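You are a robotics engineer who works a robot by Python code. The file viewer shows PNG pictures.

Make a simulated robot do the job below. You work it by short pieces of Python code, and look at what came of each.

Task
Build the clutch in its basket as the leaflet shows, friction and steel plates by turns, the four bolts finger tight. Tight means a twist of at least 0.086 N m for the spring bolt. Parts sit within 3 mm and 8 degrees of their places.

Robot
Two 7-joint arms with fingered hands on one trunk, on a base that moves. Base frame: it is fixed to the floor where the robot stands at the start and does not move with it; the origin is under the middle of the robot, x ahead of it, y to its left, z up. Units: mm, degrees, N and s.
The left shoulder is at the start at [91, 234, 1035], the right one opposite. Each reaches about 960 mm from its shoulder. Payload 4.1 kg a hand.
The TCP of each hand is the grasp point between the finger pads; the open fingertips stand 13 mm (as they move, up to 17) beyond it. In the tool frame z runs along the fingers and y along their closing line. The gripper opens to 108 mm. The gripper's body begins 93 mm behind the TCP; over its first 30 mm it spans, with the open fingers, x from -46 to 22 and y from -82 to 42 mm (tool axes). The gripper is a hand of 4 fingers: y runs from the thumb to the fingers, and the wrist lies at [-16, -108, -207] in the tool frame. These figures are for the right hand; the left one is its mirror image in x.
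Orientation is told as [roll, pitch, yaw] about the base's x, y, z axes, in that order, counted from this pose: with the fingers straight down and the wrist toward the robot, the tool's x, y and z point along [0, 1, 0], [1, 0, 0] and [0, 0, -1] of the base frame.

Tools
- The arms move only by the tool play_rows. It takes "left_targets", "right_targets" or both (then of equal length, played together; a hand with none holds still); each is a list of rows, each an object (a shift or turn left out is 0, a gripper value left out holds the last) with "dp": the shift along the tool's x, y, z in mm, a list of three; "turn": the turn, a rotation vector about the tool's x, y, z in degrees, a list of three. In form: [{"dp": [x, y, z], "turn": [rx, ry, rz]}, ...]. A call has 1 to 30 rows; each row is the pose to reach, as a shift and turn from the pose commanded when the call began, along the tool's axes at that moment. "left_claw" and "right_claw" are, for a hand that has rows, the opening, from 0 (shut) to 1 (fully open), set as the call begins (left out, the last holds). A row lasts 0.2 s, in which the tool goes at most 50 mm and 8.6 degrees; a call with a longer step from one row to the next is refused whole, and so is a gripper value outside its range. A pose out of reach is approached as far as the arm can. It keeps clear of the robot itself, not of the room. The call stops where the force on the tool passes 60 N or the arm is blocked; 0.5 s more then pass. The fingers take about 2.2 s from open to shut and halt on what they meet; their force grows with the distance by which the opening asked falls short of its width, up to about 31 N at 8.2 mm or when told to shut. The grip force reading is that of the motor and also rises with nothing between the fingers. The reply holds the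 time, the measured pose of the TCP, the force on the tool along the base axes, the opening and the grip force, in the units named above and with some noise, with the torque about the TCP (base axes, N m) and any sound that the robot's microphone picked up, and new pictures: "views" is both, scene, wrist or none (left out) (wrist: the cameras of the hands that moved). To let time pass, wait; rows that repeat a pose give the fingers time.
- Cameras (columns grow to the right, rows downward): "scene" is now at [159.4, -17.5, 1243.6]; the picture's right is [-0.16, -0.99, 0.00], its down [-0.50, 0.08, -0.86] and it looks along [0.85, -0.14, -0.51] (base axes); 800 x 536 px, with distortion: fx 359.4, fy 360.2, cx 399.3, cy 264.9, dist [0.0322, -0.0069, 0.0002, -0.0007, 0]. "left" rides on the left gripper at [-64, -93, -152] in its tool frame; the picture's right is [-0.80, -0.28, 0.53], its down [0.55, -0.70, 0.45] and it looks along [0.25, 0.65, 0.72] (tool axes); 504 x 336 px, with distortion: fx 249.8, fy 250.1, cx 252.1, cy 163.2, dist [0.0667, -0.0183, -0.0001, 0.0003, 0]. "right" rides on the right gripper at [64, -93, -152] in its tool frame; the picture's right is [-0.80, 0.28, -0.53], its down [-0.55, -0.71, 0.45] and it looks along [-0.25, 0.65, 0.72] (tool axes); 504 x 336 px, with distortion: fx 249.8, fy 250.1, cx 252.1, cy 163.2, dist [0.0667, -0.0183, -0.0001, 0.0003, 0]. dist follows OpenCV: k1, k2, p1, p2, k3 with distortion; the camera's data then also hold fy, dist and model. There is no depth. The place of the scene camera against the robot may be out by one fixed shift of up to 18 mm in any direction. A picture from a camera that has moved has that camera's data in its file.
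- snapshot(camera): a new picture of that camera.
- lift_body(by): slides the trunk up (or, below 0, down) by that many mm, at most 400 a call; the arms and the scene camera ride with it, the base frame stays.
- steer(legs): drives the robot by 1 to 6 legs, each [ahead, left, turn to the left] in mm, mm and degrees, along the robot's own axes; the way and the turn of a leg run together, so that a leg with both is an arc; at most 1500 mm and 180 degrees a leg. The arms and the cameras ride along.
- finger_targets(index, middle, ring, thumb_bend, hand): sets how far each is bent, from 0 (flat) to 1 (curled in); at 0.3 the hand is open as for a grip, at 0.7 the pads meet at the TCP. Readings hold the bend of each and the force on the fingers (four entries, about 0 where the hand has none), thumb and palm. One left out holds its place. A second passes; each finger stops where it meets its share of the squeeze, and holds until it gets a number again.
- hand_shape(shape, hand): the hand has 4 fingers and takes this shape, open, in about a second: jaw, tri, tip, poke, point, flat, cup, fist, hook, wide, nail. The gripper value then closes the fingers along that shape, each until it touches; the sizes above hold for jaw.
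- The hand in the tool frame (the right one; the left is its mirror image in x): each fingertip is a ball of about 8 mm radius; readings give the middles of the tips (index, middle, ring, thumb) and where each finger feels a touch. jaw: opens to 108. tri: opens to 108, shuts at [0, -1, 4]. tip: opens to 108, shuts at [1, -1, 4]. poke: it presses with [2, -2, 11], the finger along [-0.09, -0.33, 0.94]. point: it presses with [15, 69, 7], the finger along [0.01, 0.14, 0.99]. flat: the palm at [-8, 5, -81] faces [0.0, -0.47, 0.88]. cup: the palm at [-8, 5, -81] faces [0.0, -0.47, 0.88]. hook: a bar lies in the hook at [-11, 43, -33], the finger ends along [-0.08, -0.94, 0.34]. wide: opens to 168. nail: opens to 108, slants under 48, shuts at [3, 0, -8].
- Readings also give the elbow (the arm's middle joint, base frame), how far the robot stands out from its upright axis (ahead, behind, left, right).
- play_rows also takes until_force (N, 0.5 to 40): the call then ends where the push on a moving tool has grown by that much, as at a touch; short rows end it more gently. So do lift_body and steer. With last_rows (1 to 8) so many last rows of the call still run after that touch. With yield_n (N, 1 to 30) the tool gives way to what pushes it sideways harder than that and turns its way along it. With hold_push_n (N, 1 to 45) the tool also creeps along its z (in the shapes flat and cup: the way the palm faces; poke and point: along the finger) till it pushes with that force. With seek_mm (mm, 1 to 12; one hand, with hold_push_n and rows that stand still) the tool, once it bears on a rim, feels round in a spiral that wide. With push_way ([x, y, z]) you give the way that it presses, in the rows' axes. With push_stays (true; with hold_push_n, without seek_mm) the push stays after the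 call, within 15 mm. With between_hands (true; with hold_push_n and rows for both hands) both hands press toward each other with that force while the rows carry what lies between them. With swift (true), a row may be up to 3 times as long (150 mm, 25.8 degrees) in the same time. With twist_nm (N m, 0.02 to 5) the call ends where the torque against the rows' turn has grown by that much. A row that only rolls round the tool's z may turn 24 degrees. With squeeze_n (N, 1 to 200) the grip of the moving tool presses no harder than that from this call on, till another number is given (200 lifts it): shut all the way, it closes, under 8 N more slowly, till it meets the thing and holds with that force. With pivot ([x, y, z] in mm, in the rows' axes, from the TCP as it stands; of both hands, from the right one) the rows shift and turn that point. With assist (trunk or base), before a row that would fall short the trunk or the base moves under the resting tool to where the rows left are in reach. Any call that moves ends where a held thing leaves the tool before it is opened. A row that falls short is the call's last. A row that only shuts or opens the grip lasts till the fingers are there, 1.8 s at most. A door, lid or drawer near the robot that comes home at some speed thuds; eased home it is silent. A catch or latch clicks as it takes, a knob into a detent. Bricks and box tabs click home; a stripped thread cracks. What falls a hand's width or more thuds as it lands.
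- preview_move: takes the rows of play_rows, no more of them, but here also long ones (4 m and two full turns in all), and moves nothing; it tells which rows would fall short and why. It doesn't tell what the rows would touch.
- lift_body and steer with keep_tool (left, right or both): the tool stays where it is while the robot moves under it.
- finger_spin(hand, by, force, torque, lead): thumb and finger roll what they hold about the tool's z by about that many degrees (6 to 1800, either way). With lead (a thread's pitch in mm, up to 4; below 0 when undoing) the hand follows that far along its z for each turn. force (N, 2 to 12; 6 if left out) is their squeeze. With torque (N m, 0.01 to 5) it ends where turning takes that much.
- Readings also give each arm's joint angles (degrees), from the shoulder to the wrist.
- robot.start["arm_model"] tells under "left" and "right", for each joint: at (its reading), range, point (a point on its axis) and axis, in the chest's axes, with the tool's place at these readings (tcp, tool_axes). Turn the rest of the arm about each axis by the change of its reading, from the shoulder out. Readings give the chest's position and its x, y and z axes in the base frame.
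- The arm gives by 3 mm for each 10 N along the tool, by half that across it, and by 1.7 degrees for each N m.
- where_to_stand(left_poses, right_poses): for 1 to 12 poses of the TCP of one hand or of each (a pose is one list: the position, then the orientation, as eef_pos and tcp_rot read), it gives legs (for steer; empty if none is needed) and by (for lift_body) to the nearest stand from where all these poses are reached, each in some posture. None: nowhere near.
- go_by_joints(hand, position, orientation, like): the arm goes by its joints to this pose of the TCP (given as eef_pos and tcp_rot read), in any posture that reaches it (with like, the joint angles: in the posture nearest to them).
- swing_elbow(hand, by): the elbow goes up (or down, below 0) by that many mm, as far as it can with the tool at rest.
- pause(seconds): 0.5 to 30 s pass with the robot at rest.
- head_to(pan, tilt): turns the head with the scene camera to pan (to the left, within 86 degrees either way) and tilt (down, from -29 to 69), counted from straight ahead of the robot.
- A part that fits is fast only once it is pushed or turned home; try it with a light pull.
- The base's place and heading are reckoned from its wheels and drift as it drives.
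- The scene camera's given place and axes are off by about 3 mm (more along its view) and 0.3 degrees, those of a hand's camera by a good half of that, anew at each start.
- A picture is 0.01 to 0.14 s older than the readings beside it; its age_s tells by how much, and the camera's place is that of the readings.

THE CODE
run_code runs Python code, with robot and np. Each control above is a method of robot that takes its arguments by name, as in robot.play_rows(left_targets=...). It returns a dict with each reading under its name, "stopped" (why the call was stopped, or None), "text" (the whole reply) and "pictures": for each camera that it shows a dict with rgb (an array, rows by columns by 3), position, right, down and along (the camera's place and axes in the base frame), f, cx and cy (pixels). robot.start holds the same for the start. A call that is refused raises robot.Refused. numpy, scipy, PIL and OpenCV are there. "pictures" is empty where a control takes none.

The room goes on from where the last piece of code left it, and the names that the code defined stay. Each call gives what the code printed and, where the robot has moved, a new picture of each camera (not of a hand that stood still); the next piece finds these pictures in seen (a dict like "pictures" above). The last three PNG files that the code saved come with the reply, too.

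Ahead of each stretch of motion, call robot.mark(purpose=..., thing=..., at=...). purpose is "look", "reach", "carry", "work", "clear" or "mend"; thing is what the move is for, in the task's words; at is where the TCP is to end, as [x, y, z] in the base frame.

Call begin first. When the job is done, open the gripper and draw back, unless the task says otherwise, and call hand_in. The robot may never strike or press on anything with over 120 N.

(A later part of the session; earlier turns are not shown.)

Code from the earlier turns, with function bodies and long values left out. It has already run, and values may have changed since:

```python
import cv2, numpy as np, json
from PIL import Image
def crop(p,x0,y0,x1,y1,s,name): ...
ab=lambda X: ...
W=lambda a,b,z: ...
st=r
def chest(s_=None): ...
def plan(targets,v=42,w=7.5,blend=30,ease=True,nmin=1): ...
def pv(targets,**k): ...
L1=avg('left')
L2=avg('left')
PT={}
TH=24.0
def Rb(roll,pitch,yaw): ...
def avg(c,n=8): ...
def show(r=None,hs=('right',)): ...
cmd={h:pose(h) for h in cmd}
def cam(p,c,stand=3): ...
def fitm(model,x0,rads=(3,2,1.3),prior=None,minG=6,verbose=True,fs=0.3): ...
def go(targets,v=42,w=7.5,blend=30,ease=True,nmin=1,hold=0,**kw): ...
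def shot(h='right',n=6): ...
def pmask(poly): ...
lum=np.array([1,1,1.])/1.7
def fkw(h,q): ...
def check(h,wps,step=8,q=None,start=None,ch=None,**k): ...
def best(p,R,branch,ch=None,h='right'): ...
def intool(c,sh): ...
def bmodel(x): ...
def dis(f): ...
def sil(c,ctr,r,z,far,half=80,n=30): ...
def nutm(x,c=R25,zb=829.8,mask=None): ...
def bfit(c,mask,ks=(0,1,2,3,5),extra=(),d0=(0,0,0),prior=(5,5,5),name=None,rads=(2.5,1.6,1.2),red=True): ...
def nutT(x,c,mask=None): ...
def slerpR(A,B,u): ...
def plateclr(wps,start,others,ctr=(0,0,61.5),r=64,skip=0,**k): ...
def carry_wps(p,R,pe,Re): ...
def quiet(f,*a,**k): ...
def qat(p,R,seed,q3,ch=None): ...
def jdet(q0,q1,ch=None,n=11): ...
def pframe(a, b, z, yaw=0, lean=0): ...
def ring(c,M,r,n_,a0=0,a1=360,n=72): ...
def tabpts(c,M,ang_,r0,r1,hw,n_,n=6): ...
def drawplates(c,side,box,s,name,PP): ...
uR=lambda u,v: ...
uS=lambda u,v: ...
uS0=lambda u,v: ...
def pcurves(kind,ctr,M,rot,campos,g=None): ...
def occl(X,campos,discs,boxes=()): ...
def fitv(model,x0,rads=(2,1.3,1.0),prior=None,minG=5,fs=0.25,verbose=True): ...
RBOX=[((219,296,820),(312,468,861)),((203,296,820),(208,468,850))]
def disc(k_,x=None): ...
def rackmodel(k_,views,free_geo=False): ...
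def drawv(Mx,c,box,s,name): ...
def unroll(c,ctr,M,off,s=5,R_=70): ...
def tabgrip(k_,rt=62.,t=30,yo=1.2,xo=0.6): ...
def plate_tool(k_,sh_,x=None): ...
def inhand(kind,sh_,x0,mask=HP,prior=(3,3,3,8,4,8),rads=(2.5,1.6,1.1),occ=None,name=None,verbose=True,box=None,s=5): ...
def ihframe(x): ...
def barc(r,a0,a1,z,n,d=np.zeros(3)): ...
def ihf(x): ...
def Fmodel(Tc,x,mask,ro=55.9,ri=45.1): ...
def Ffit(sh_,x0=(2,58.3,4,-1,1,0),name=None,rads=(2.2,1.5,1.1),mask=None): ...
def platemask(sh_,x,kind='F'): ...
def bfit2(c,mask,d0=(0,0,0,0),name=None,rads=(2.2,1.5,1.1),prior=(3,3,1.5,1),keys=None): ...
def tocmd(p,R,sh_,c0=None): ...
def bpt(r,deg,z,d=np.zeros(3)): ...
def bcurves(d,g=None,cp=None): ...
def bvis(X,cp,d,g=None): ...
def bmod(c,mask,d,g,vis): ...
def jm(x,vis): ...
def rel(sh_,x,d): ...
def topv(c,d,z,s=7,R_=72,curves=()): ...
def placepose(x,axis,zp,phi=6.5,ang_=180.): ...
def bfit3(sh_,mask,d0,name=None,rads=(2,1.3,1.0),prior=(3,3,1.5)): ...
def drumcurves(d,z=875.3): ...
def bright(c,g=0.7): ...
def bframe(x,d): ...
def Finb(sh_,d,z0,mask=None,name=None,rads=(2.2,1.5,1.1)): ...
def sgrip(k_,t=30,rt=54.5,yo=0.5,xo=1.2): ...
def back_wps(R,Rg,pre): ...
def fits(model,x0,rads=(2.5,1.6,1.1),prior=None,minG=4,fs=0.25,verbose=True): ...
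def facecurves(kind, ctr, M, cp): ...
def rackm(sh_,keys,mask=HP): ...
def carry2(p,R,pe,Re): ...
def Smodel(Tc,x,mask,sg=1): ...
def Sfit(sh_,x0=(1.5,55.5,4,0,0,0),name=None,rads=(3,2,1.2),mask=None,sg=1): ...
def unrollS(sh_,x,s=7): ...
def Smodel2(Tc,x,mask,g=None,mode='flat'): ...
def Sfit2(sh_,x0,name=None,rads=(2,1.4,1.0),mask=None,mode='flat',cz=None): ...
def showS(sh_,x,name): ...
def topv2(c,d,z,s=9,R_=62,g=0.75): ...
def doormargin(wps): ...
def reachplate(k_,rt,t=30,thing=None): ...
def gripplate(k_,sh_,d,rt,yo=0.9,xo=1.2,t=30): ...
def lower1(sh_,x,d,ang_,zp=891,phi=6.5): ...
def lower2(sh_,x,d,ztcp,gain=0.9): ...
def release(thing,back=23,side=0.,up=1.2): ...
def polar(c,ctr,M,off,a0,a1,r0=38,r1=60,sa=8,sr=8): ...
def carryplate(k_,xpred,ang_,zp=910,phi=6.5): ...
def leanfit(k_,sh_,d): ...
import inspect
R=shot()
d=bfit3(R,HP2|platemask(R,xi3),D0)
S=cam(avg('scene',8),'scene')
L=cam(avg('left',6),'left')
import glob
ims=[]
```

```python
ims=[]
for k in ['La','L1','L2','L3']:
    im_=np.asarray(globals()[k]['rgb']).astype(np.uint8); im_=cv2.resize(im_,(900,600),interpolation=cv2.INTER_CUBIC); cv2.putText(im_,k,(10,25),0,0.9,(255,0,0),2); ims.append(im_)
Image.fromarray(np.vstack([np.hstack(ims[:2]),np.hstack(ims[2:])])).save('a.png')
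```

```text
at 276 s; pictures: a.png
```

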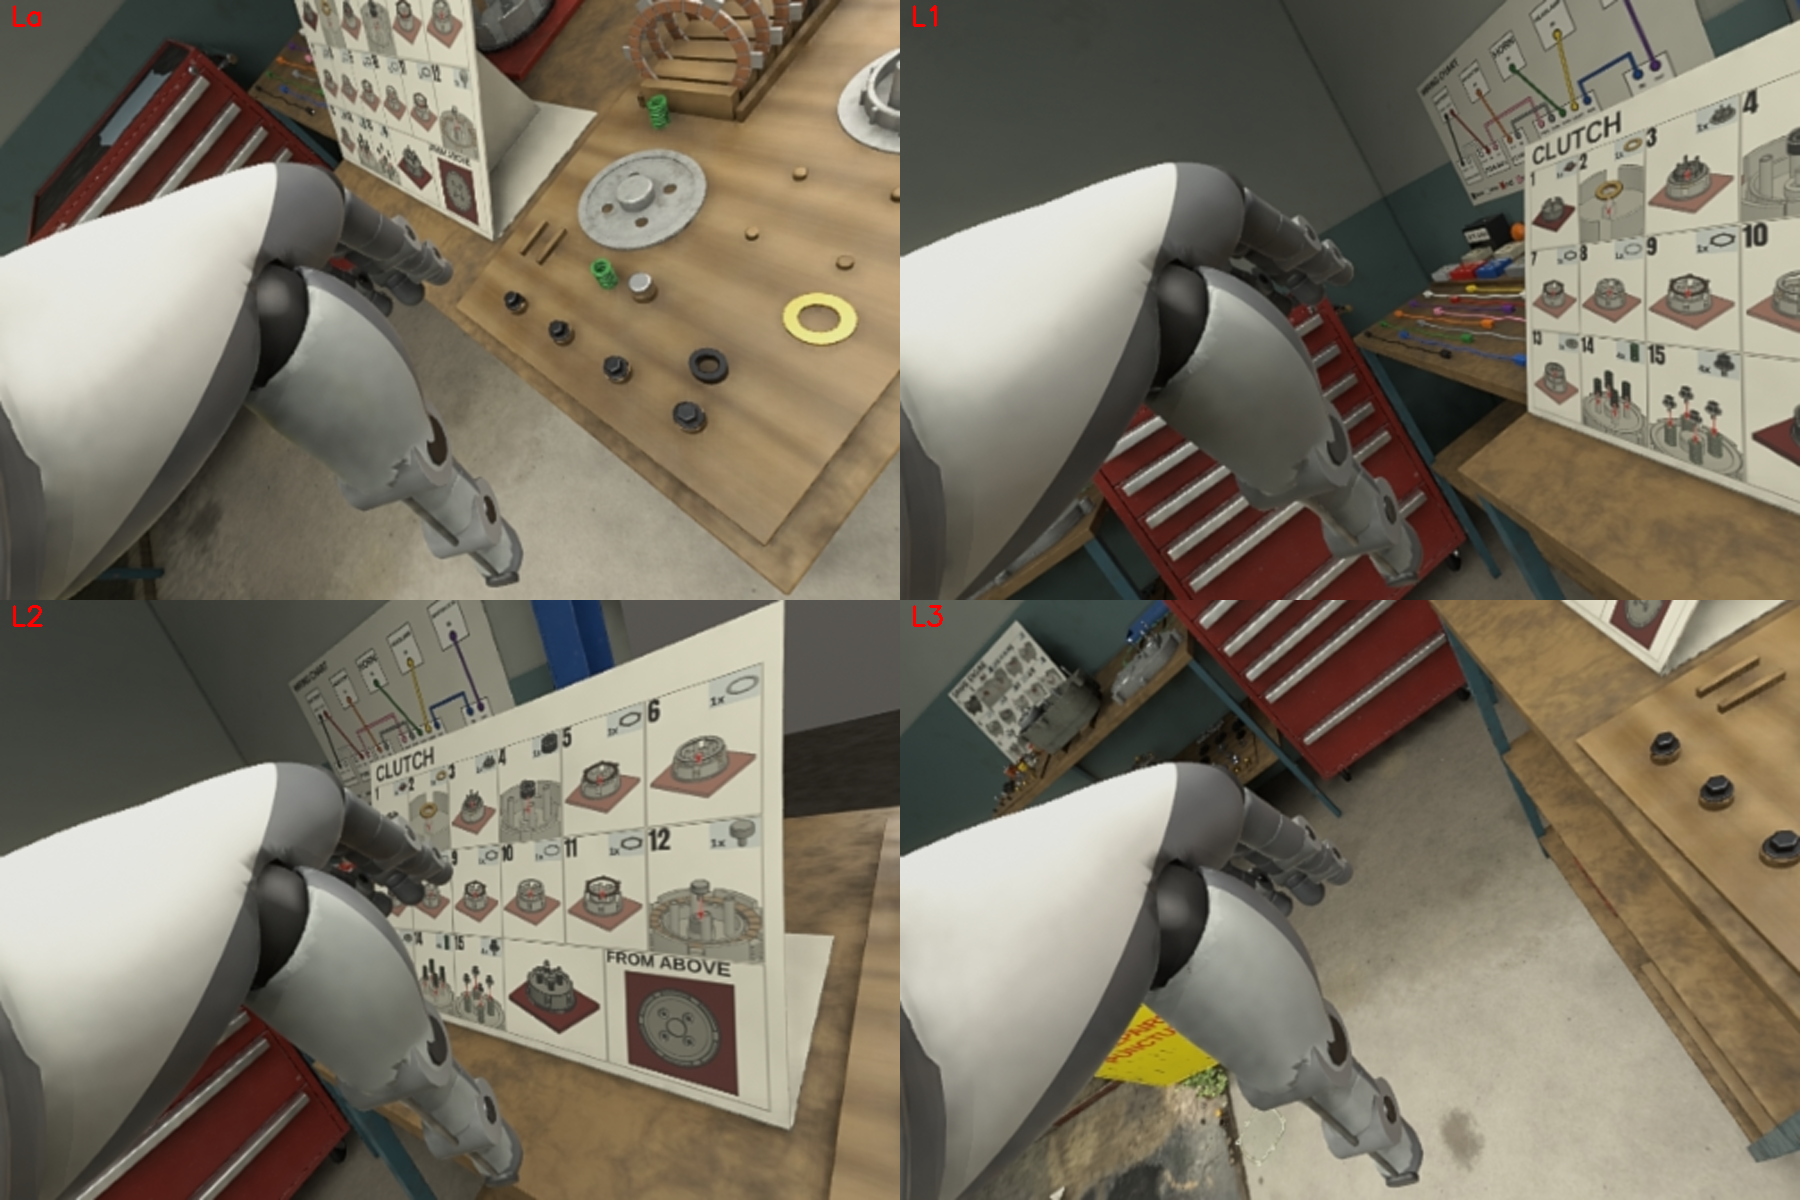

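```python
Image.fromarray(crop(L2,280,115,440,285,7)).save('a.png')
Image.fromarray(crop(L1,345,180,504,285,9)).save('b.png')
```

```text
at 276 s; pictures: a.png, b.png
```

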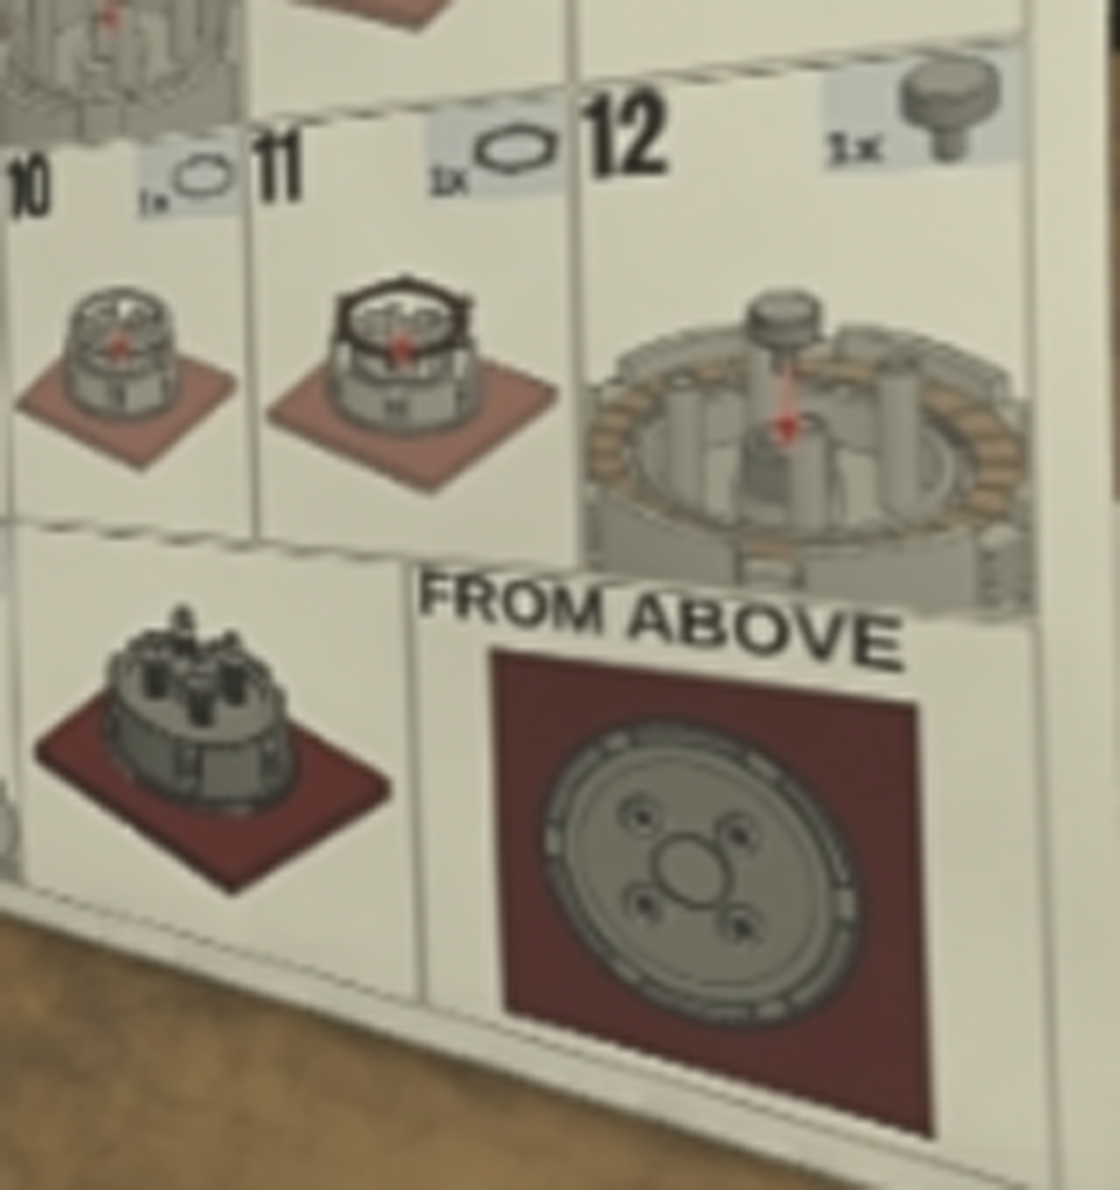

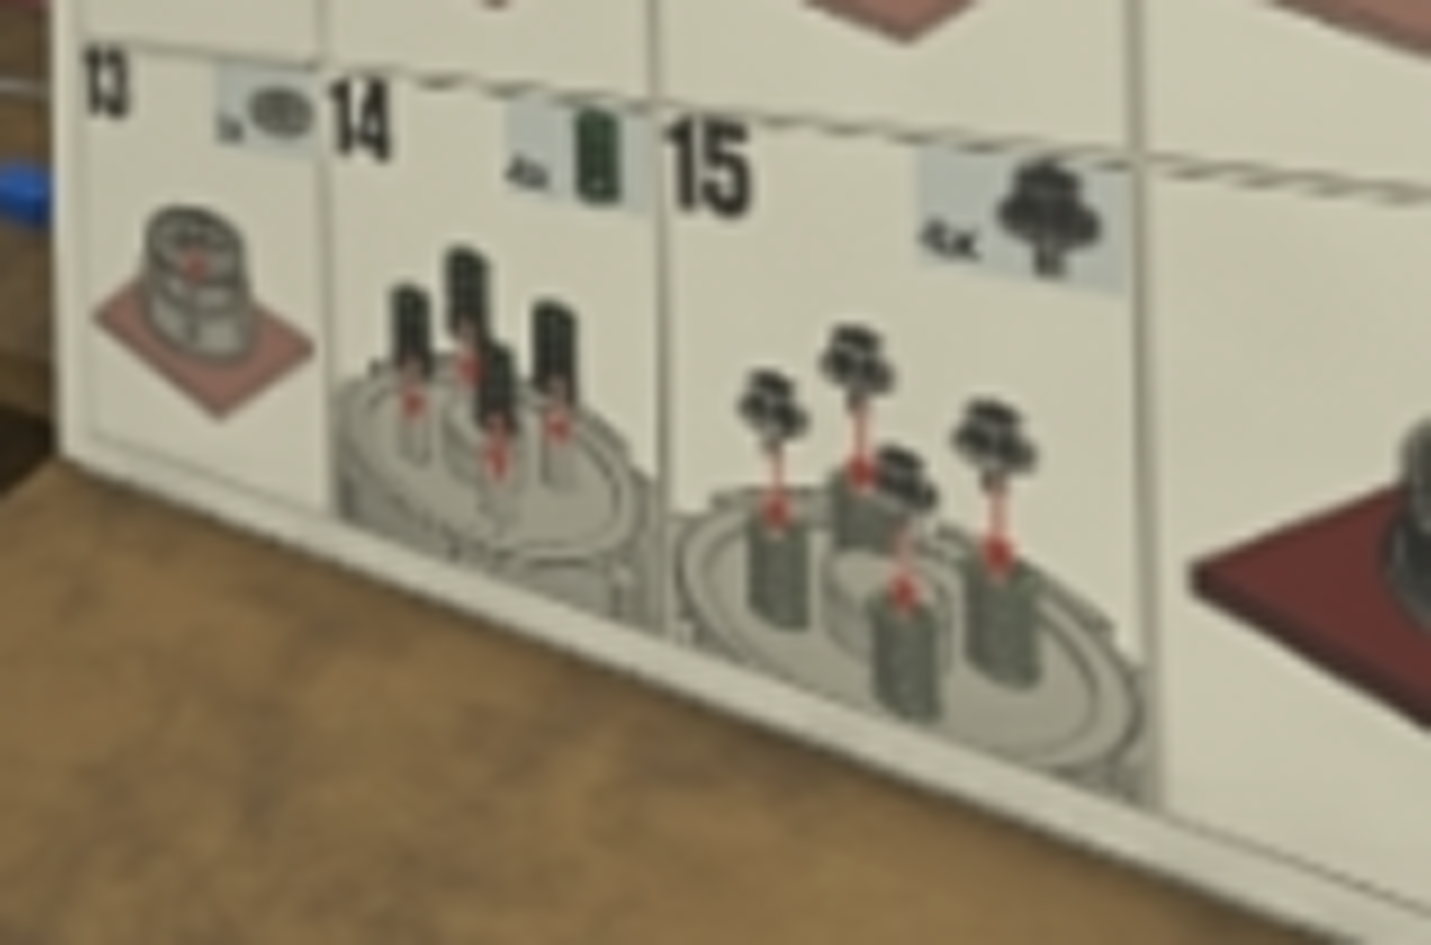

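```python
import time
t0=time.time()
def scan(name,p,yaws,ch=None):
    print(name)
    for y in yaws:
        b=best(p,Rb(0,0,y),1,ch)
        print('   yaw',y,b[0],None if b[1] is None else np.round(b[1]).astype(int).tolist(),b[2])
scan('basket centre 893',W(607.5,401.3,893),[-60,-45,-30,0,30,45,60,75,90,105,135])
scan('pusher',W(184,118,851),[0,30,45,60,75,90,105,120,135,150,180])
print(time.time()-t0)
```

```text
basket centre 893
   yaw -60 9 [90, 51, -45, 27, -151, 102, -111] {'leaf': 9, 'rack': 14}
   yaw -45 18 [87, 58, -51, 39, -138, 97, -118] {'leaf': 13, 'rack': 14}
   yaw -30 24 [83, 62, -49, 46, -133, 91, -128] {'leaf': 21, 'rack': 25}
   yaw 0 17 [102, 72, -104, 48, -80, 60, -155] {}
   yaw 30 16 [107, 71, -131, 44, -31, 50, 154] {}
   yaw 45 16 [103, 68, -131, 36, -17, 59, 132] {}
   yaw 60 -99 None None
   yaw 75 -99 None None
   yaw 90 -99 None None
   yaw 105 -99 None None
   yaw 135 -99 None None
pusher
   yaw 0 38 [129, 50, -108, 113, -91, 77, -68] {}
   yaw 30 46 [117, 61, -95, 118, -99, 69, -96] {}
   yaw 45 50 [108, 65, -85, 118, -99, 65, -115] {}
   yaw 60 36 [111, 68, -93, 116, -90, 51, -136] {}
   yaw 75 13 [74, 60, -45, 112, -94, 75, -159] {'rack': -11}
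   yaw 90 16 [126, 67, -125, 112, -43, 28, 155] {'door': 17}
   yaw 105 33 [114, 68, -111, 107, -40, 39, 138] {'leaf': 48}
   yaw 120 31 [115, 65, -115, 104, -27, 45, 114] {'leaf': 32}
   yaw 135 23 [118, 61, -121, 100, -17, 54, 94] {'leaf': 18}
   yaw 150 17 [122, 55, -128, 95, -10, 63, 76] {'leaf': 9}
   yaw 180 29 [115, 49, -118, 84, -20, 84, 60] {'leaf': 29}
2.2562479972839355
at 276 s; pictures: none, as the robot has not moved
```

```python
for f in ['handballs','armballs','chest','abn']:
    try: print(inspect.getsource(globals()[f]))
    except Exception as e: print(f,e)
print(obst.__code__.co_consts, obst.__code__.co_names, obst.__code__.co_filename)
print(ab(np.array([296.1,-261.2,0])), TH, RBOX)
```

```text
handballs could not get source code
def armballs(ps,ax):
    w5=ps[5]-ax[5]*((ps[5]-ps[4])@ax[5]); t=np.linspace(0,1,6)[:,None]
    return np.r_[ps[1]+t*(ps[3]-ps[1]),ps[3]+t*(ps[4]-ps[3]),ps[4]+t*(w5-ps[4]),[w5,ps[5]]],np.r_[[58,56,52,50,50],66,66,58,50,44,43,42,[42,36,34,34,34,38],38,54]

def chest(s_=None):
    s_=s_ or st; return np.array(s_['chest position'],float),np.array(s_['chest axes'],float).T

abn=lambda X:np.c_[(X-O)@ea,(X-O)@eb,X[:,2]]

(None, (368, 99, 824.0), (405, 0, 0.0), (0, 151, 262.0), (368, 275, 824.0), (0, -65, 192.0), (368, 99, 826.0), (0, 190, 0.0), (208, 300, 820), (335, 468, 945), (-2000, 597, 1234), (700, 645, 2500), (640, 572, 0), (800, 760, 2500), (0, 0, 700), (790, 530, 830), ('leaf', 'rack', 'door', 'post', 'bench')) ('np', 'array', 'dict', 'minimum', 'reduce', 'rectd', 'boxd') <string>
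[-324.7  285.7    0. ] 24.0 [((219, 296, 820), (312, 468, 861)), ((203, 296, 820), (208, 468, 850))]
at 276 s; pictures: none, as the robot has not moved
```

```python
obst_old=obst
def obst(P):
    o=obst_old(P); o['rack']=boxd(P,(203,296,820),(335,468,862)); return o
def chz(dz):
    c,Rc=chest(); return (c+[0,0,dz],Rc)
POST={k:bpt(27.9,46.25+90*i,0)[:2] for i,k in enumerate(['FL','NL','NR','FR'])}
print({k:ab(np.r_[v,0])[:2] for k,v in POST.items()})
for dz in (0,70):
    print('=== dz',dz); ch=chz(dz)
    scan('post FL',np.r_[POST['FL'],925],[-45,-30,-20,0,10,30,45],ch)
    scan('post NR',np.r_[POST['NR'],925],[-45,-30,-20,0,10,30,45],ch)
    scan('sC',W(138,438,856),[-60,-30,0,30,60,90,120,150],ch)
    scan('sD',W(81,469,856),[-60,-30,0,30,60,90,120,150],ch)
    scan('sB',W(281.6,283.9,856),[-20,0,20,40,160,180],ch)
    scan('b1',W(99,48,852),[0,30,60,90,120],ch)
    scan('b4',W(277.6,47.5,852),[0,30,60,90,120],ch)
```

```text
{'FL': array([626.5, 381.1]), 'NL': array([587.1, 382. ]), 'NR': array([587.9, 421.5]), 'FR': array([627.4, 420.6])}
=== dz 0
post FL
   yaw -45 1 [99, 49, -69, 16, -127, 88, -124] {'leaf': -15}
   yaw -30 7 [85, 53, -28, 35, -154, 94, -138] {'leaf': -6}
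   yaw -20 13 [83, 55, -26, 38, -149, 91, -147] {'leaf': 3}
   yaw 0 11 [103, 65, -103, 36, -77, 63, -161] {'leaf': 33}
   yaw 10 -1 [87, 64, -56, 34, -105, 73, -174] {}
   yaw 30 12 [106, 63, -135, 31, -23, 57, 151] {}
   yaw 45 -99 None None
post NR
   yaw -45 22 [101, 65, -87, 43, -111, 91, -113] {'leaf': 23}
   yaw -30 27 [103, 70, -94, 49, -102, 81, -123] {'leaf': 33}
   yaw -20 29 [100, 73, -88, 51, -102, 77, -132] {'leaf': 43}
   yaw 0 17 [108, 76, -108, 52, -79, 62, -155] {}
   yaw 10 4 [99, 77, -92, 51, -80, 63, -168] {}
   yaw 30 15 [68, 53, 17, 48, -148, 98, 155] {'rack': 21, 'bench': 29}
   yaw 45 19 [107, 73, -128, 40, -24, 61, 134] {}
sC
   yaw -60 8 [139, 88, -124, 138, -81, 105, -30] {'door': 5}
   yaw -30 -1 [160, 96, -140, 145, -92, 96, -60] {'door': 36}
   yaw 0 -2 [40, 134, -21, 145, -85, 63, -100] {'rack': 46, 'door': 32}
   yaw 30 4 [52, 141, -48, 142, -72, 38, -152] {'rack': 44}
   yaw 60 11 [73, 134, -73, 137, -55, 44, 161] {'rack': 46}
   yaw 90 20 [119, 127, -113, 128, -53, 66, 135] {}
   yaw 120 29 [116, 118, -116, 122, -42, 75, 104] {'rack': 43}
   yaw 150 28 [114, 108, -115, 118, -39, 87, 80] {'rack': 35}
sD
   yaw -60 -9 [157, 90, -139, 148, -77, 103, -26] {'door': 4}
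   yaw -30 -21 [190, 100, -164, 153, -87, 99, -58] {}
   yaw 0 -21 [47, 160, -39, 153, -75, 42, -117] {'door': -5}
   yaw 30 -10 [168, 147, -118, 148, -86, 106, -144] {}
   yaw 60 3 [115, 144, -97, 142, -65, 68, 168] {}
   yaw 90 9 [115, 138, -106, 135, -52, 72, 134] {}
   yaw 120 19 [102, 128, -101, 130, -41, 77, 103] {}
   yaw 150 28 [81, 118, -82, 127, -37, 87, 79] {}
sB
   yaw -20 22 [114, 75, -97, 116, -99, 93, -73] {'rack': 33, 'door': 35}
   yaw 0 33 [113, 82, -95, 119, -102, 82, -92] {'leaf': 49, 'rack': 30, 'door': 46}
   yaw 20 39 [113, 88, -97, 120, -99, 67, -114] {'leaf': 42, 'rack': 30}
   yaw 40 30 [118, 92, -109, 117, -89, 52, -142] {'leaf': 38, 'rack': 30}
   yaw 160 13 [80, 71, -70, 81, -46, 102, 81] {'leaf': 2, 'rack': 30}
   yaw 180 -9 [69, 57, -43, 75, -62, 125, 74] {'leaf': -31, 'rack': 23, 'bench': 28}
b1
   yaw 0 36 [133, 35, -105, 108, -83, 78, -59] {}
   yaw 30 43 [127, 44, -97, 116, -95, 68, -82] {}
   yaw 60 55 [112, 53, -85, 117, -97, 60, -117] {}
   yaw 90 11 [90, 53, -64, 111, -88, 62, -161] {}
   yaw 120 38 [116, 55, -108, 107, -34, 38, 132] {}
b4
   yaw 0 39 [122, 43, -108, 90, -91, 74, -83] {}
   yaw 30 50 [112, 53, -94, 95, -98, 65, -112] {}
   yaw 60 20 [97, 57, -79, 93, -90, 58, -152] {'leaf': 44}
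   yaw 90 11 [126, 53, -135, 93, -10, 29, 125] {'leaf': 2}
   yaw 120 5 [123, 47, -139, 83, 6, 52, 87] {'leaf': -10}
=== dz 70
post FL
   yaw -45 1 [80, 49, -26, 35, -162, 97, -123] {'leaf': -15}
   yaw -30 7 [109, 55, -139, 38, -64, 61, -125] {'leaf': -6}
   yaw -20 13 [109, 59, -134, 41, -66, 56, -134] {'leaf': 3}
   yaw 0 17 [95, 67, -95, 43, -85, 59, -155] {'leaf': 33}
   yaw 10 3 [91, 68, -89, 42, -81, 58, -169] {}
   yaw 30 18 [100, 67, -125, 39, -32, 49, 153] {'door': 49}
   yaw 45 12 [98, 63, -134, 30, -9, 58, 129] {}
post NR
   yaw -45 27 [95, 66, -87, 49, -110, 87, -106] {'leaf': 23}
   yaw -30 32 [91, 71, -80, 55, -111, 80, -118] {'leaf': 33}
   yaw -20 34 [85, 73, -70, 58, -112, 78, -128] {'leaf': 43}
   yaw 0 22 [98, 77, -99, 58, -86, 58, -150] {'door': 31}
   yaw 10 8 [93, 79, -93, 56, -81, 56, -164] {'door': 46}
   yaw 30 16 [59, 49, 21, 54, -148, 95, 155] {'rack': 34, 'bench': 41}
   yaw 45 25 [98, 76, -118, 46, -30, 54, 136] {'door': 39}
sC
   yaw -60 4 [108, 87, -101, 142, -89, 107, -21] {'door': 0}
   yaw -30 -12 [48, 84, -22, 149, -100, 125, -56] {}
   yaw 0 -15 [19, 129, -11, 150, -102, 61, -83] {'rack': 46, 'door': -13}
   yaw 30 -4 [165, 150, -138, 146, -105, 94, -148] {'rack': 44}
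   yaw 60 11 [66, 132, -81, 140, -64, 31, 160] {'rack': 46}
   yaw 90 21 [106, 126, -116, 131, -55, 53, 127] {}
   yaw 120 30 [103, 117, -116, 124, -45, 64, 96] {'rack': 43}
   yaw 150 36 [97, 107, -109, 120, -43, 78, 74] {'rack': 35}
sD
   yaw -60 -18 [157, 64, -164, 152, -87, 69, -15] {'door': -28}
   yaw -30 -37 [48, 87, -18, 159, -88, 125, -45] {}
   yaw 0 -38 [181, 156, -137, 160, -108, 128, -116] {}
   yaw 30 -21 [161, 162, -122, 153, -97, 104, -155] {}
   yaw 60 -1 [112, 147, -111, 145, -75, 58, 164] {}
   yaw 90 9 [99, 138, -110, 138, -55, 56, 122] {}
   yaw 120 20 [85, 127, -101, 133, -44, 64, 92] {}
   yaw 150 30 [103, 117, -115, 129, -46, 80, 76] {}
sB
   yaw -20 19 [98, 74, -87, 119, -108, 95, -68] {'rack': 33, 'door': 27}
   yaw 0 30 [92, 80, -81, 123, -112, 85, -87] {'leaf': 49, 'rack': 30, 'door': 40}
   yaw 20 39 [85, 86, -74, 123, -110, 72, -110] {'leaf': 42, 'rack': 30}
   yaw 40 36 [90, 91, -85, 120, -100, 53, -136] {'leaf': 38, 'rack': 30, 'door': 48}
   yaw 160 13 [67, 67, -58, 82, -55, 101, 81] {'leaf': 2, 'rack': 30}
   yaw 180 -9 [60, 54, -38, 77, -70, 123, 72] {'leaf': -31, 'rack': 32, 'bench': 45}
b1
   yaw 0 38 [127, 30, -106, 110, -90, 76, -51] {}
   yaw 30 47 [121, 39, -100, 118, -104, 68, -73] {}
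   yaw 60 56 [107, 49, -88, 120, -108, 58, -109] {}
   yaw 90 14 [103, 54, -92, 114, -88, 40, -158] {}
   yaw 120 38 [109, 53, -109, 108, -41, 32, 133] {}
b4
   yaw 0 41 [114, 41, -105, 92, -99, 74, -77] {}
   yaw 30 51 [104, 51, -92, 98, -106, 64, -106] {}
   yaw 60 24 [109, 55, -107, 95, -85, 37, -148] {}
   yaw 90 13 [118, 52, -133, 95, -13, 22, 124] {'leaf': 2}
   yaw 120 4 [120, 44, -142, 87, 13, 45, 78] {'leaf': -11}
at 276 s; pictures: none, as the robot has not moved
```

```python
from scipy.interpolate import CubicSpline, PchipInterpolator
def polyP(Pw,n,blend=60):
    Pw=np.array(Pw,float); I=np.eye(3)
    pts=np.array([Pw[0]]+[p for p,_ in sample([(p,I) for p in Pw],4,5,ease=False,blend=blend)])
    s=np.r_[0,np.cumsum(np.linalg.norm(np.diff(pts,axis=0),axis=1))]; u=np.linspace(0,s[-1],n+1)
    return np.c_[[np.interp(u,s,pts[:,i]) for i in range(3)]].T
def jpath(q0,q1,R1_,Pw,n=16,u0=0.0,u1=0.9,blend=60):
    P=polyP(Pw,n,blend); out=[]; R0_=cmd['right'][1]
    Ra=fkw('right',np.array(q0,float))[1]; Rb_=fkw('right',np.array(q1,float))[1]
    for i in range(1,n+1):
        u=np.clip((i/n-u0)/(u1-u0),0,1); Ru=fkw('right',np.array(q0)*(1-u)+np.array(q1)*u)[1]
        C=slerpR(R0_@Ra.T,R1_@Rb_.T,u); out.append((P[i],C@Ru))
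    return out
Rp_=Rb(0,0,52); ppre=W(184.1,118,888)
q0=np.array(st['right_joint angles']); q1=qat(ppre,Rp_,[108,65,-85,118,-99,62,-122],-80); print(q1)
wps=jpath(q0,q1,Rp_,[cmd['right'][0],W(320,395,985),W(190,150,965),ppre],n=18,u1=0.88,blend=90)
qe=check('right',wps,step=7)
rows=plan({'right':wps},v=40,w=8.2,blend=10); print(len(rows['right']))
pv({'right':wps},v=40,w=8.2,blend=10);
```

```text
[ 106.3   67.1  -79.2  114.9  -92.2   65.2 -128. ]
0 [506.1 400.5 952.4] [ 90.6  86.1 -69.5  87.5 -99.3  83.2  47.6] 0 el [ 165.6  660.9 1061.7] {}
7 [475.  399.6 957.8] [ 90.2  91.3 -68.8  94.9 -96.8  81.8  34.7] 0 el [ 143.4  687.7 1064.9] {}
14 [443.9 398.7 963.3] [ 90.   96.2 -68.  100.9 -94.1  80.2  20.7] 0 el [ 120.1  711.1 1067.7] {}
21 [412.9 397.6 968.7] [ 89.9 100.8 -67.3 105.7 -91.2  78.6   5.9] 0 el [  96.5  731.2 1070. ] {}
28 [382.  394.3 973.7] [ 90.1 104.7 -66.5 109.5 -88.2  77.1  -9.4] 0 el [  75.3  746.6 1071.7] {}
35 [352.1 385.5 977.5] [ 90.6 107.3 -65.8 112.5 -85.5  76.1 -24.2] 0 el [  60.7  755.8 1073. ] {}
42 [324.8 370.3 979.8] [ 91.3 108.  -65.  114.7 -83.6  75.6 -38. ] 0 el [  56.2  758.3 1073.9] {}
49 [301.5 349.2 980.2] [ 92.2 106.7 -64.2 116.1 -82.4  75.5 -50.8] 0 el [  62.7  753.7 1075.1] {}
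56 [283.  323.9 979.1] [ 93.1 103.7 -63.3 116.6 -82.1  75.7 -62.9] 0 el [  78.6  742.2 1076.7] {}
63 [267.7 296.3 976.9] [ 94.   99.5 -62.6 116.4 -82.4  76.1 -74.5] 0 el [ 100.   724.4 1078.6] {}
70 [252.9 268.5 974.7] [ 95.1  94.7 -62.  115.9 -83.   76.7 -85.8] 0 el [ 123.   701.9 1081.1] {}
77 [238.1 240.6 972.3] [ 96.4  89.4 -61.6 115.1 -83.7  77.3 -96.9] 0 el [ 145.5  674.9 1084.2] {}
84 [223.5 212.7 968.7] [  97.7   83.8  -61.5  114.2  -84.6   77.8 -108. ] 0 el [ 166.2  644.2 1087.5] {}
91 [210.1 185.6 959.9] [  98.6   78.2  -61.7  113.6  -85.8   77.6 -118.9] 0 el [ 184.2  611.8 1089.3] {}
98 [197.2 158.  945.8] [  99.1   72.6  -62.4  113.1  -87.6   76.9 -129.7] 0 el [ 199.9  577.1 1088.9] {}
105 [184.1 118.  888. ] [  96.9   65.2  -65.7  115.2  -95.2   73.7 -128.3] 0 el [ 220.   532.4 1072. ] {}
worst {'leaf': 75, 'rack': 78, 'door': 50, 'post': 226, 'bench': 95} err 0.0 dq 2.2 end q [  96.9   65.2  -65.7  115.2  -95.2   73.7 -128.3] el [ 220.   532.4 1072. ]
31
31 right hand would fall short: row 24, 25, 26, 27, 28, 29, 30 (row 24: joint 3, 7 at its end (1 is at the shoulder); short by 4.0 mm and 60.0 degrees; another posture of the arm reaches the last pose; with assist the robot looks for a place from which the rows are in reach)
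right fingertips at the last pose, as now bent (base frame): [[698.0, 105.0, 895.0], [705.0, 89.0, 950.0], [720.0, 81.0, 959.0], [693.0, 85.0, 895.0]]
at 276 s; pictures: scene
```

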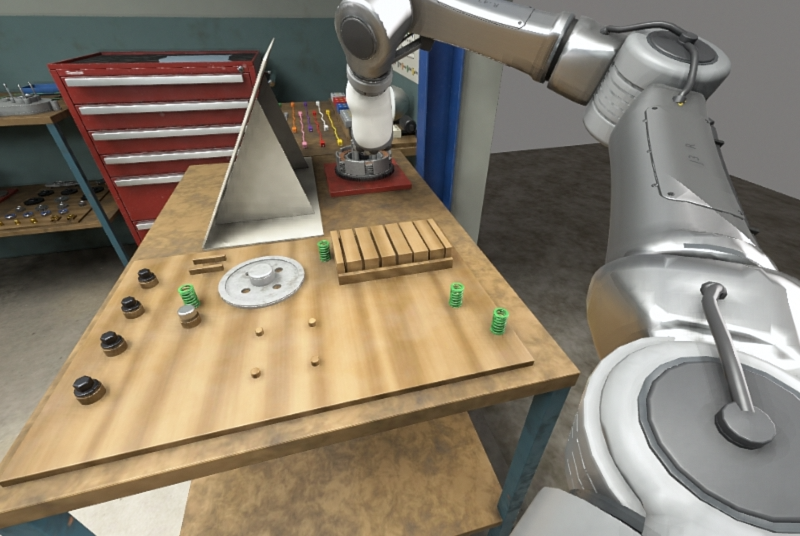

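```python
torows_old=torows
def torows(p0,R0_,poses):
    rows=torows_old(p0,R0_,poses); prev=np.zeros(3)
    for r in rows:
        v=np.array(r.get('turn',[0,0,0]),float); n=np.linalg.norm(v)
        if n>90:
            alt=v/n*(n-360)
            if np.linalg.norm(alt-prev)<np.linalg.norm(v-prev): v=alt
        r['turn']=[float(x) for x in v]; prev=v
    return rows
rows=plan({'right':wps},v=44,w=8.4,blend=10); print(len(rows['right']))
print([np.round(r['turn']).tolist() for r in torows(*cmd['right'],rows['right'])][-10:])
pv({'right':wps},v=44,w=8.4,blend=10);
```

```text
30
[[33.0, -104.0, -126.0], [36.0, -108.0, -133.0], [40.0, -112.0, -140.0], [43.0, -115.0, -147.0], [47.0, -117.0, -154.0], [51.0, -120.0, -162.0], [56.0, -122.0, -169.0], [60.0, -123.0, -175.0], [60.0, -123.0, -175.0], [60.0, -123.0, -175.0]]
30 every row is in reach
right fingertips at the last pose, as now bent (base frame): [[695.0, 109.0, 882.0], [702.0, 93.0, 937.0], [717.0, 85.0, 946.0], [690.0, 89.0, 883.0]]
at 276 s; pictures: scene
```

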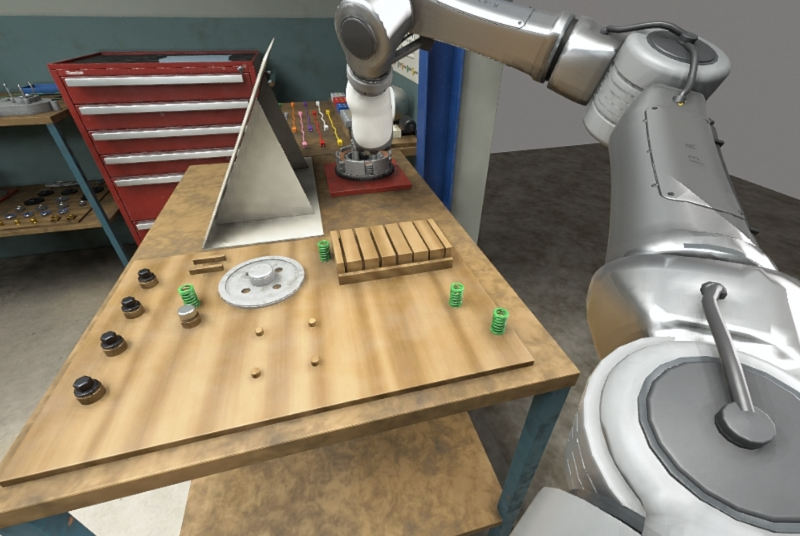

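```python
robot.mark(purpose='reach',thing='pusher',at=[float(v) for v in W(184.1,118,851)])
go({'right':wps},v=44,w=8.4,blend=10,right_claw=0.27); show()
R=shot(); RP1=R
P0=W(184.1,118,851.1)
overlay(R,[circ(P0,8.5,24),circ(W(217.4,112.8,858),8.5,24)],box=(150,140,290,260),s=9,name='a.png');
```

```text
t 282.8 stopped None base [296.1, -261.2, 52.0] chest z 924.5
  right [692.9, 98.9, 884.3] [-0.1, -0.3, 76.0] ab [184.3 118.2 884.3] F [-0.2, -0.1, -0.1] Fm None M [-0.01, 0.0, 0.0] w 27.0 0.1 ff [0.0, 0.1, 0.0, 0.0, 0.1, 0.0]
    tips [[-0.6, 21.7, 4.3], [-10.0, -4.2, -49.9], [-26.4, -8.0, -60.8], [-1.1, -23.2, 3.2]] touch None q [97.4, 65.5, -66.9, 115.6, -95.9, 72.7, -127.9] el [ 219.3  533.5 1072.8]
  ["right joints allow a turn about the tool's z of: [340.0, -30.0]"]
at 283 s; pictures: scene, right, a.png
```

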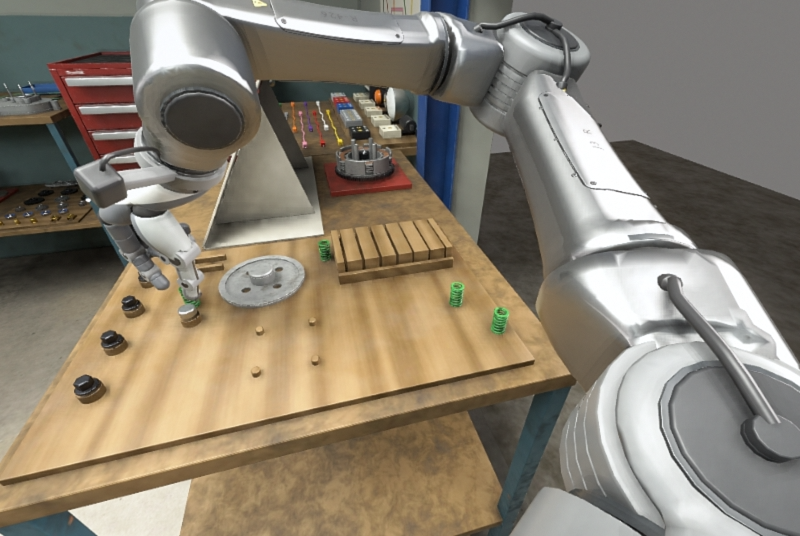

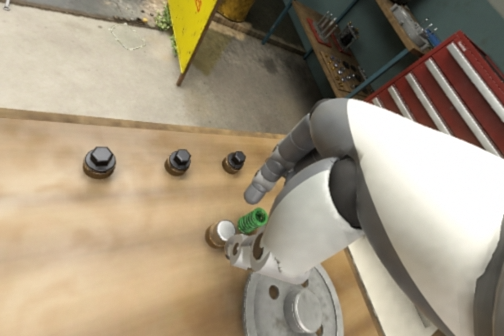

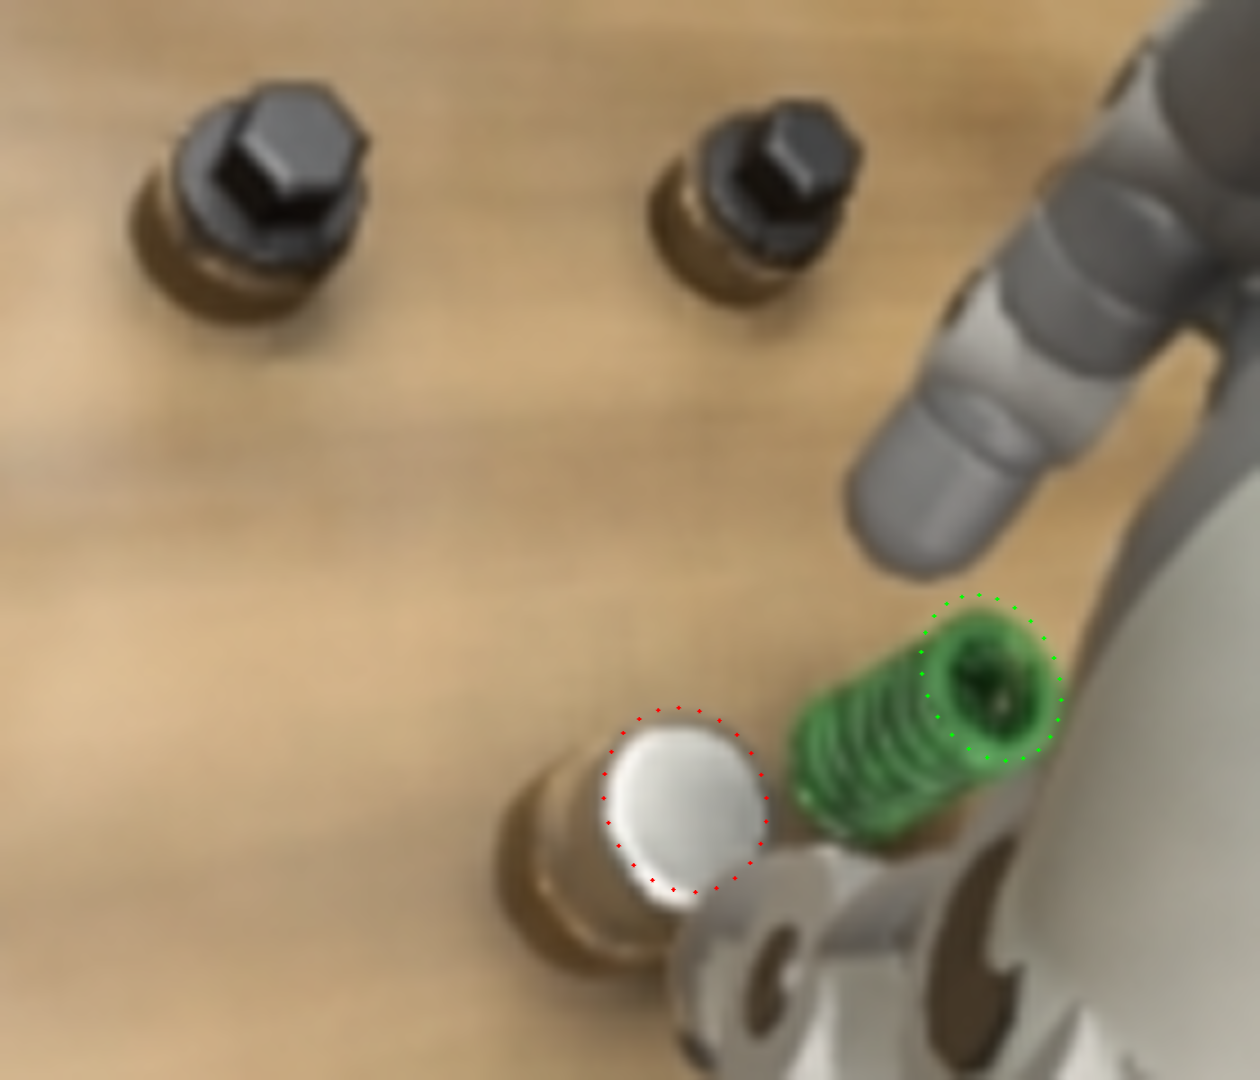

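```python
R=shot(n=12); RP1=R; L=cam(avg('left',10),'left'); S=cam(avg('scene',10),'scene'); SP1=S; LP1=L
def zoomat(c,P,hw=22,s=14,br=False):
    u,v=proj(c,np.array([P]))[0]; H_,W_=c['rgb'].shape[:2]; x0=int(np.clip(u-hw,0,W_-2*hw)); y0=int(np.clip(v-hw,0,H_-2*hw))
    return (x0,y0,x0+2*hw,y0+2*hw)
ims=[crop(bright(R),*zoomat(R,W(158.6,48,843)),13),crop(bright(L),*zoomat(L,W(158.6,48,843)),13),crop(bright(S),*zoomat(S,W(99.2,48.3,843)),13),
     crop(R,*zoomat(R,W(184,118,843)),13),crop(S,*zoomat(S,W(184,118,843)),13),crop(R,*zoomat(R,W(217,113,845)),13)]
Image.fromarray(np.vstack([np.hstack(ims[:3]),np.hstack(ims[3:])])).save('a.png')
```

```text
(A, B, n=20)
at 283 s; pictures: a.png
```

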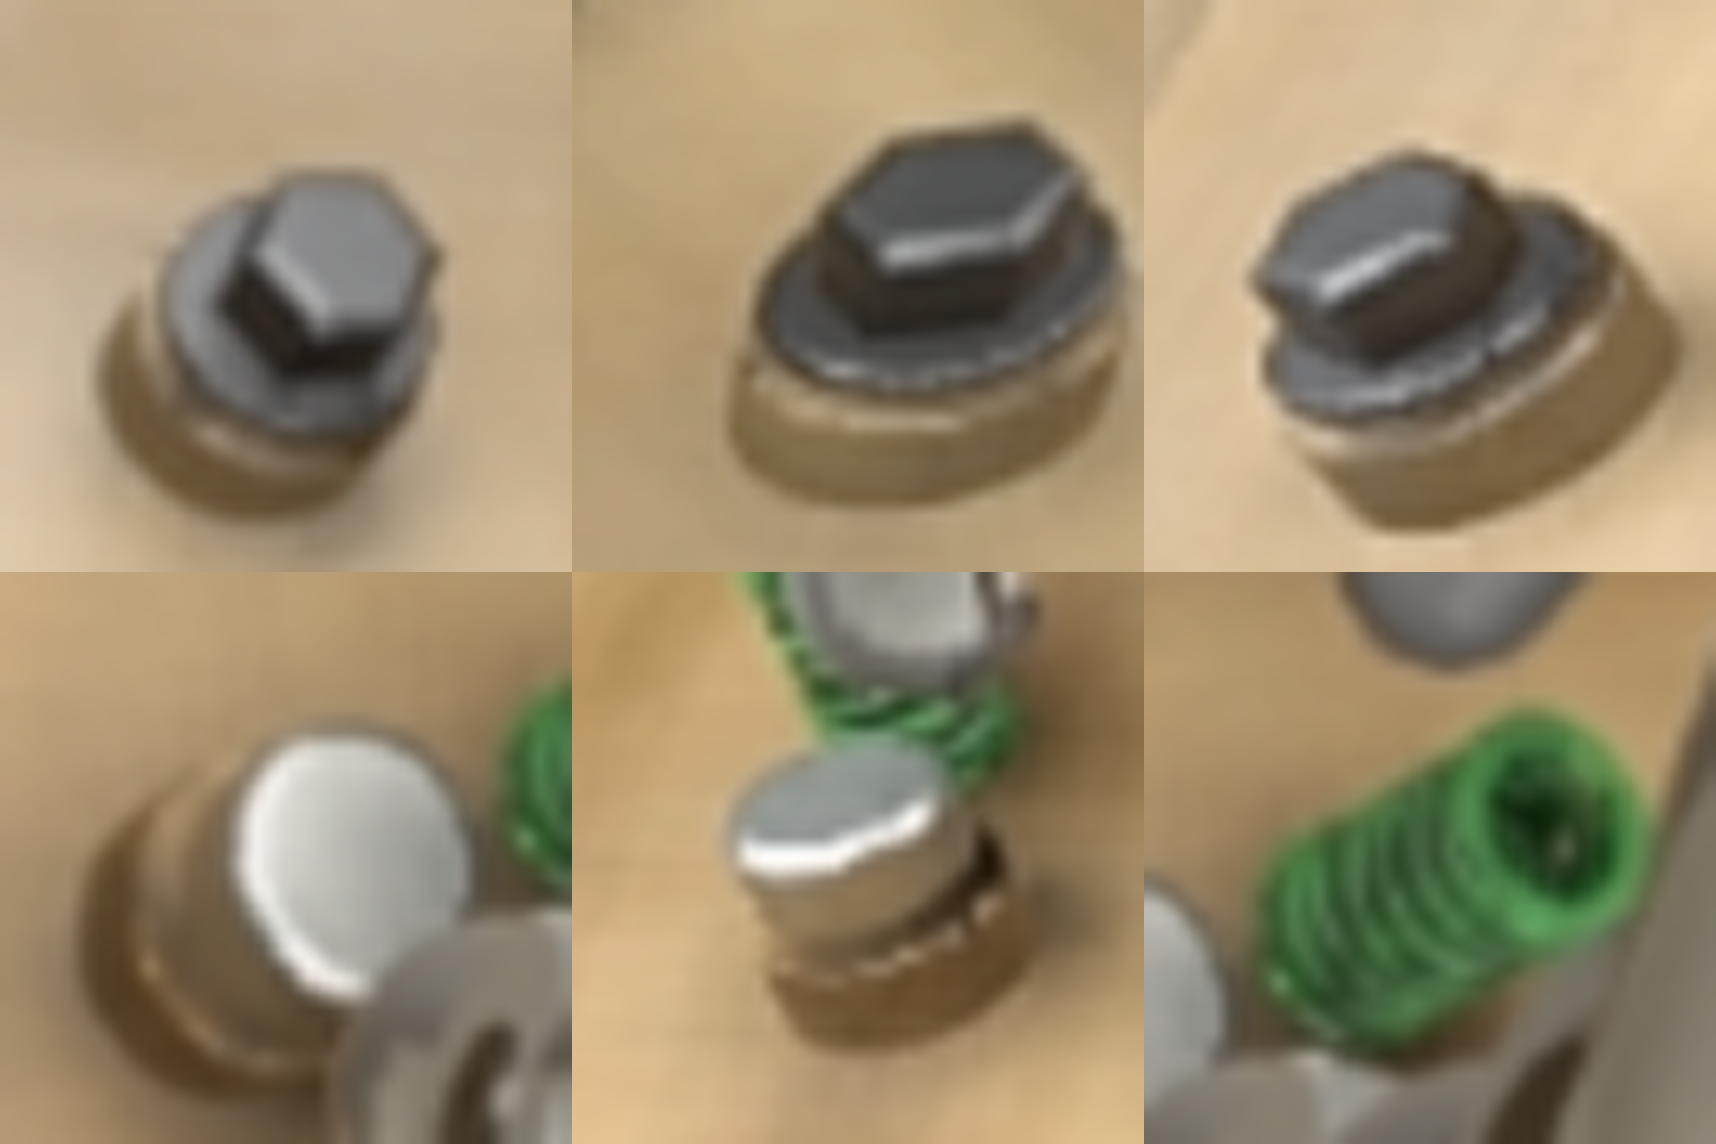

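```python
ZB=829.8; lumw=np.array([.3,.5,.2]) if 'lum' not in globals() else np.array(lum,float); print(lumw)
def hexpts(c,rc,rot,z,n=7,lo=.15,hi=.85):
    out=[]
    for k in range(6):
        t0,t1=np.radians(rot+60*k),np.radians(rot+60*k+60); A_=np.array([np.cos(t0),np.sin(t0),0])*rc; B_=np.array([np.cos(t1),np.sin(t1),0])*rc
        u=np.linspace(lo,hi,n)[:,None]; out.append(np.array([c[0],c[1],z])+A_*(1-u)+B_*u)
    return out
thumbmask=pmask([(224,238),(232,233),(250,232),(262,228),(275,190),(330,150),(504,150),(504,336),(300,290),(240,275),(222,255)]) if True else None
def pushm(c,mask):
    def m(x):
        P=W(x[0],x[1],0)
        return [(c,circ([P[0],P[1],x[2]],x[3],40),np.array([0,0,1.]) if c is R else None,mask),(c,sil(c,P,x[4],ZB,False,70),-lumw,mask)]
    return m
xr=fitm(pushm(R,thumbmask),[183,119.3,851,8.5,9.5],rads=(2.5,1.5,1.1),minG=4)
xs_=fitm(pushm(S,None),[184,118,851,8.5,9.5],rads=(2.5,1.5,1.1),minG=4)
i1=overlay(R,[q[1] for q in pushm(R,None)(xr)],box=zoomat(R,W(184,118,843)),s=16); i2=overlay(S,[q[1] for q in pushm(S,None)(xs_)],box=zoomat(S,W(184,118,843)),s=16)
Image.fromarray(np.hstack([i1,i2])).save('a.png'); print(ab(R['tp']),ab(cmd['right'][0]))
```

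```text
[0.6 0.6 0.6]
fit [184.72, 119.15, 849.48, 8.32, 10.65] sd [0.49, 0.19, 0.87, 0.13, 0.39] n [30, 30] med 0.1
fit [184.92, 117.38, 850.86, 8.93, 10.24] sd [0.77, 0.36, 0.63, 0.18, 0.61] n [38, 30] med 0.1
[183.7 118.1 883.5] [184.1 118.  888. ]
at 283 s; pictures: a.png
```

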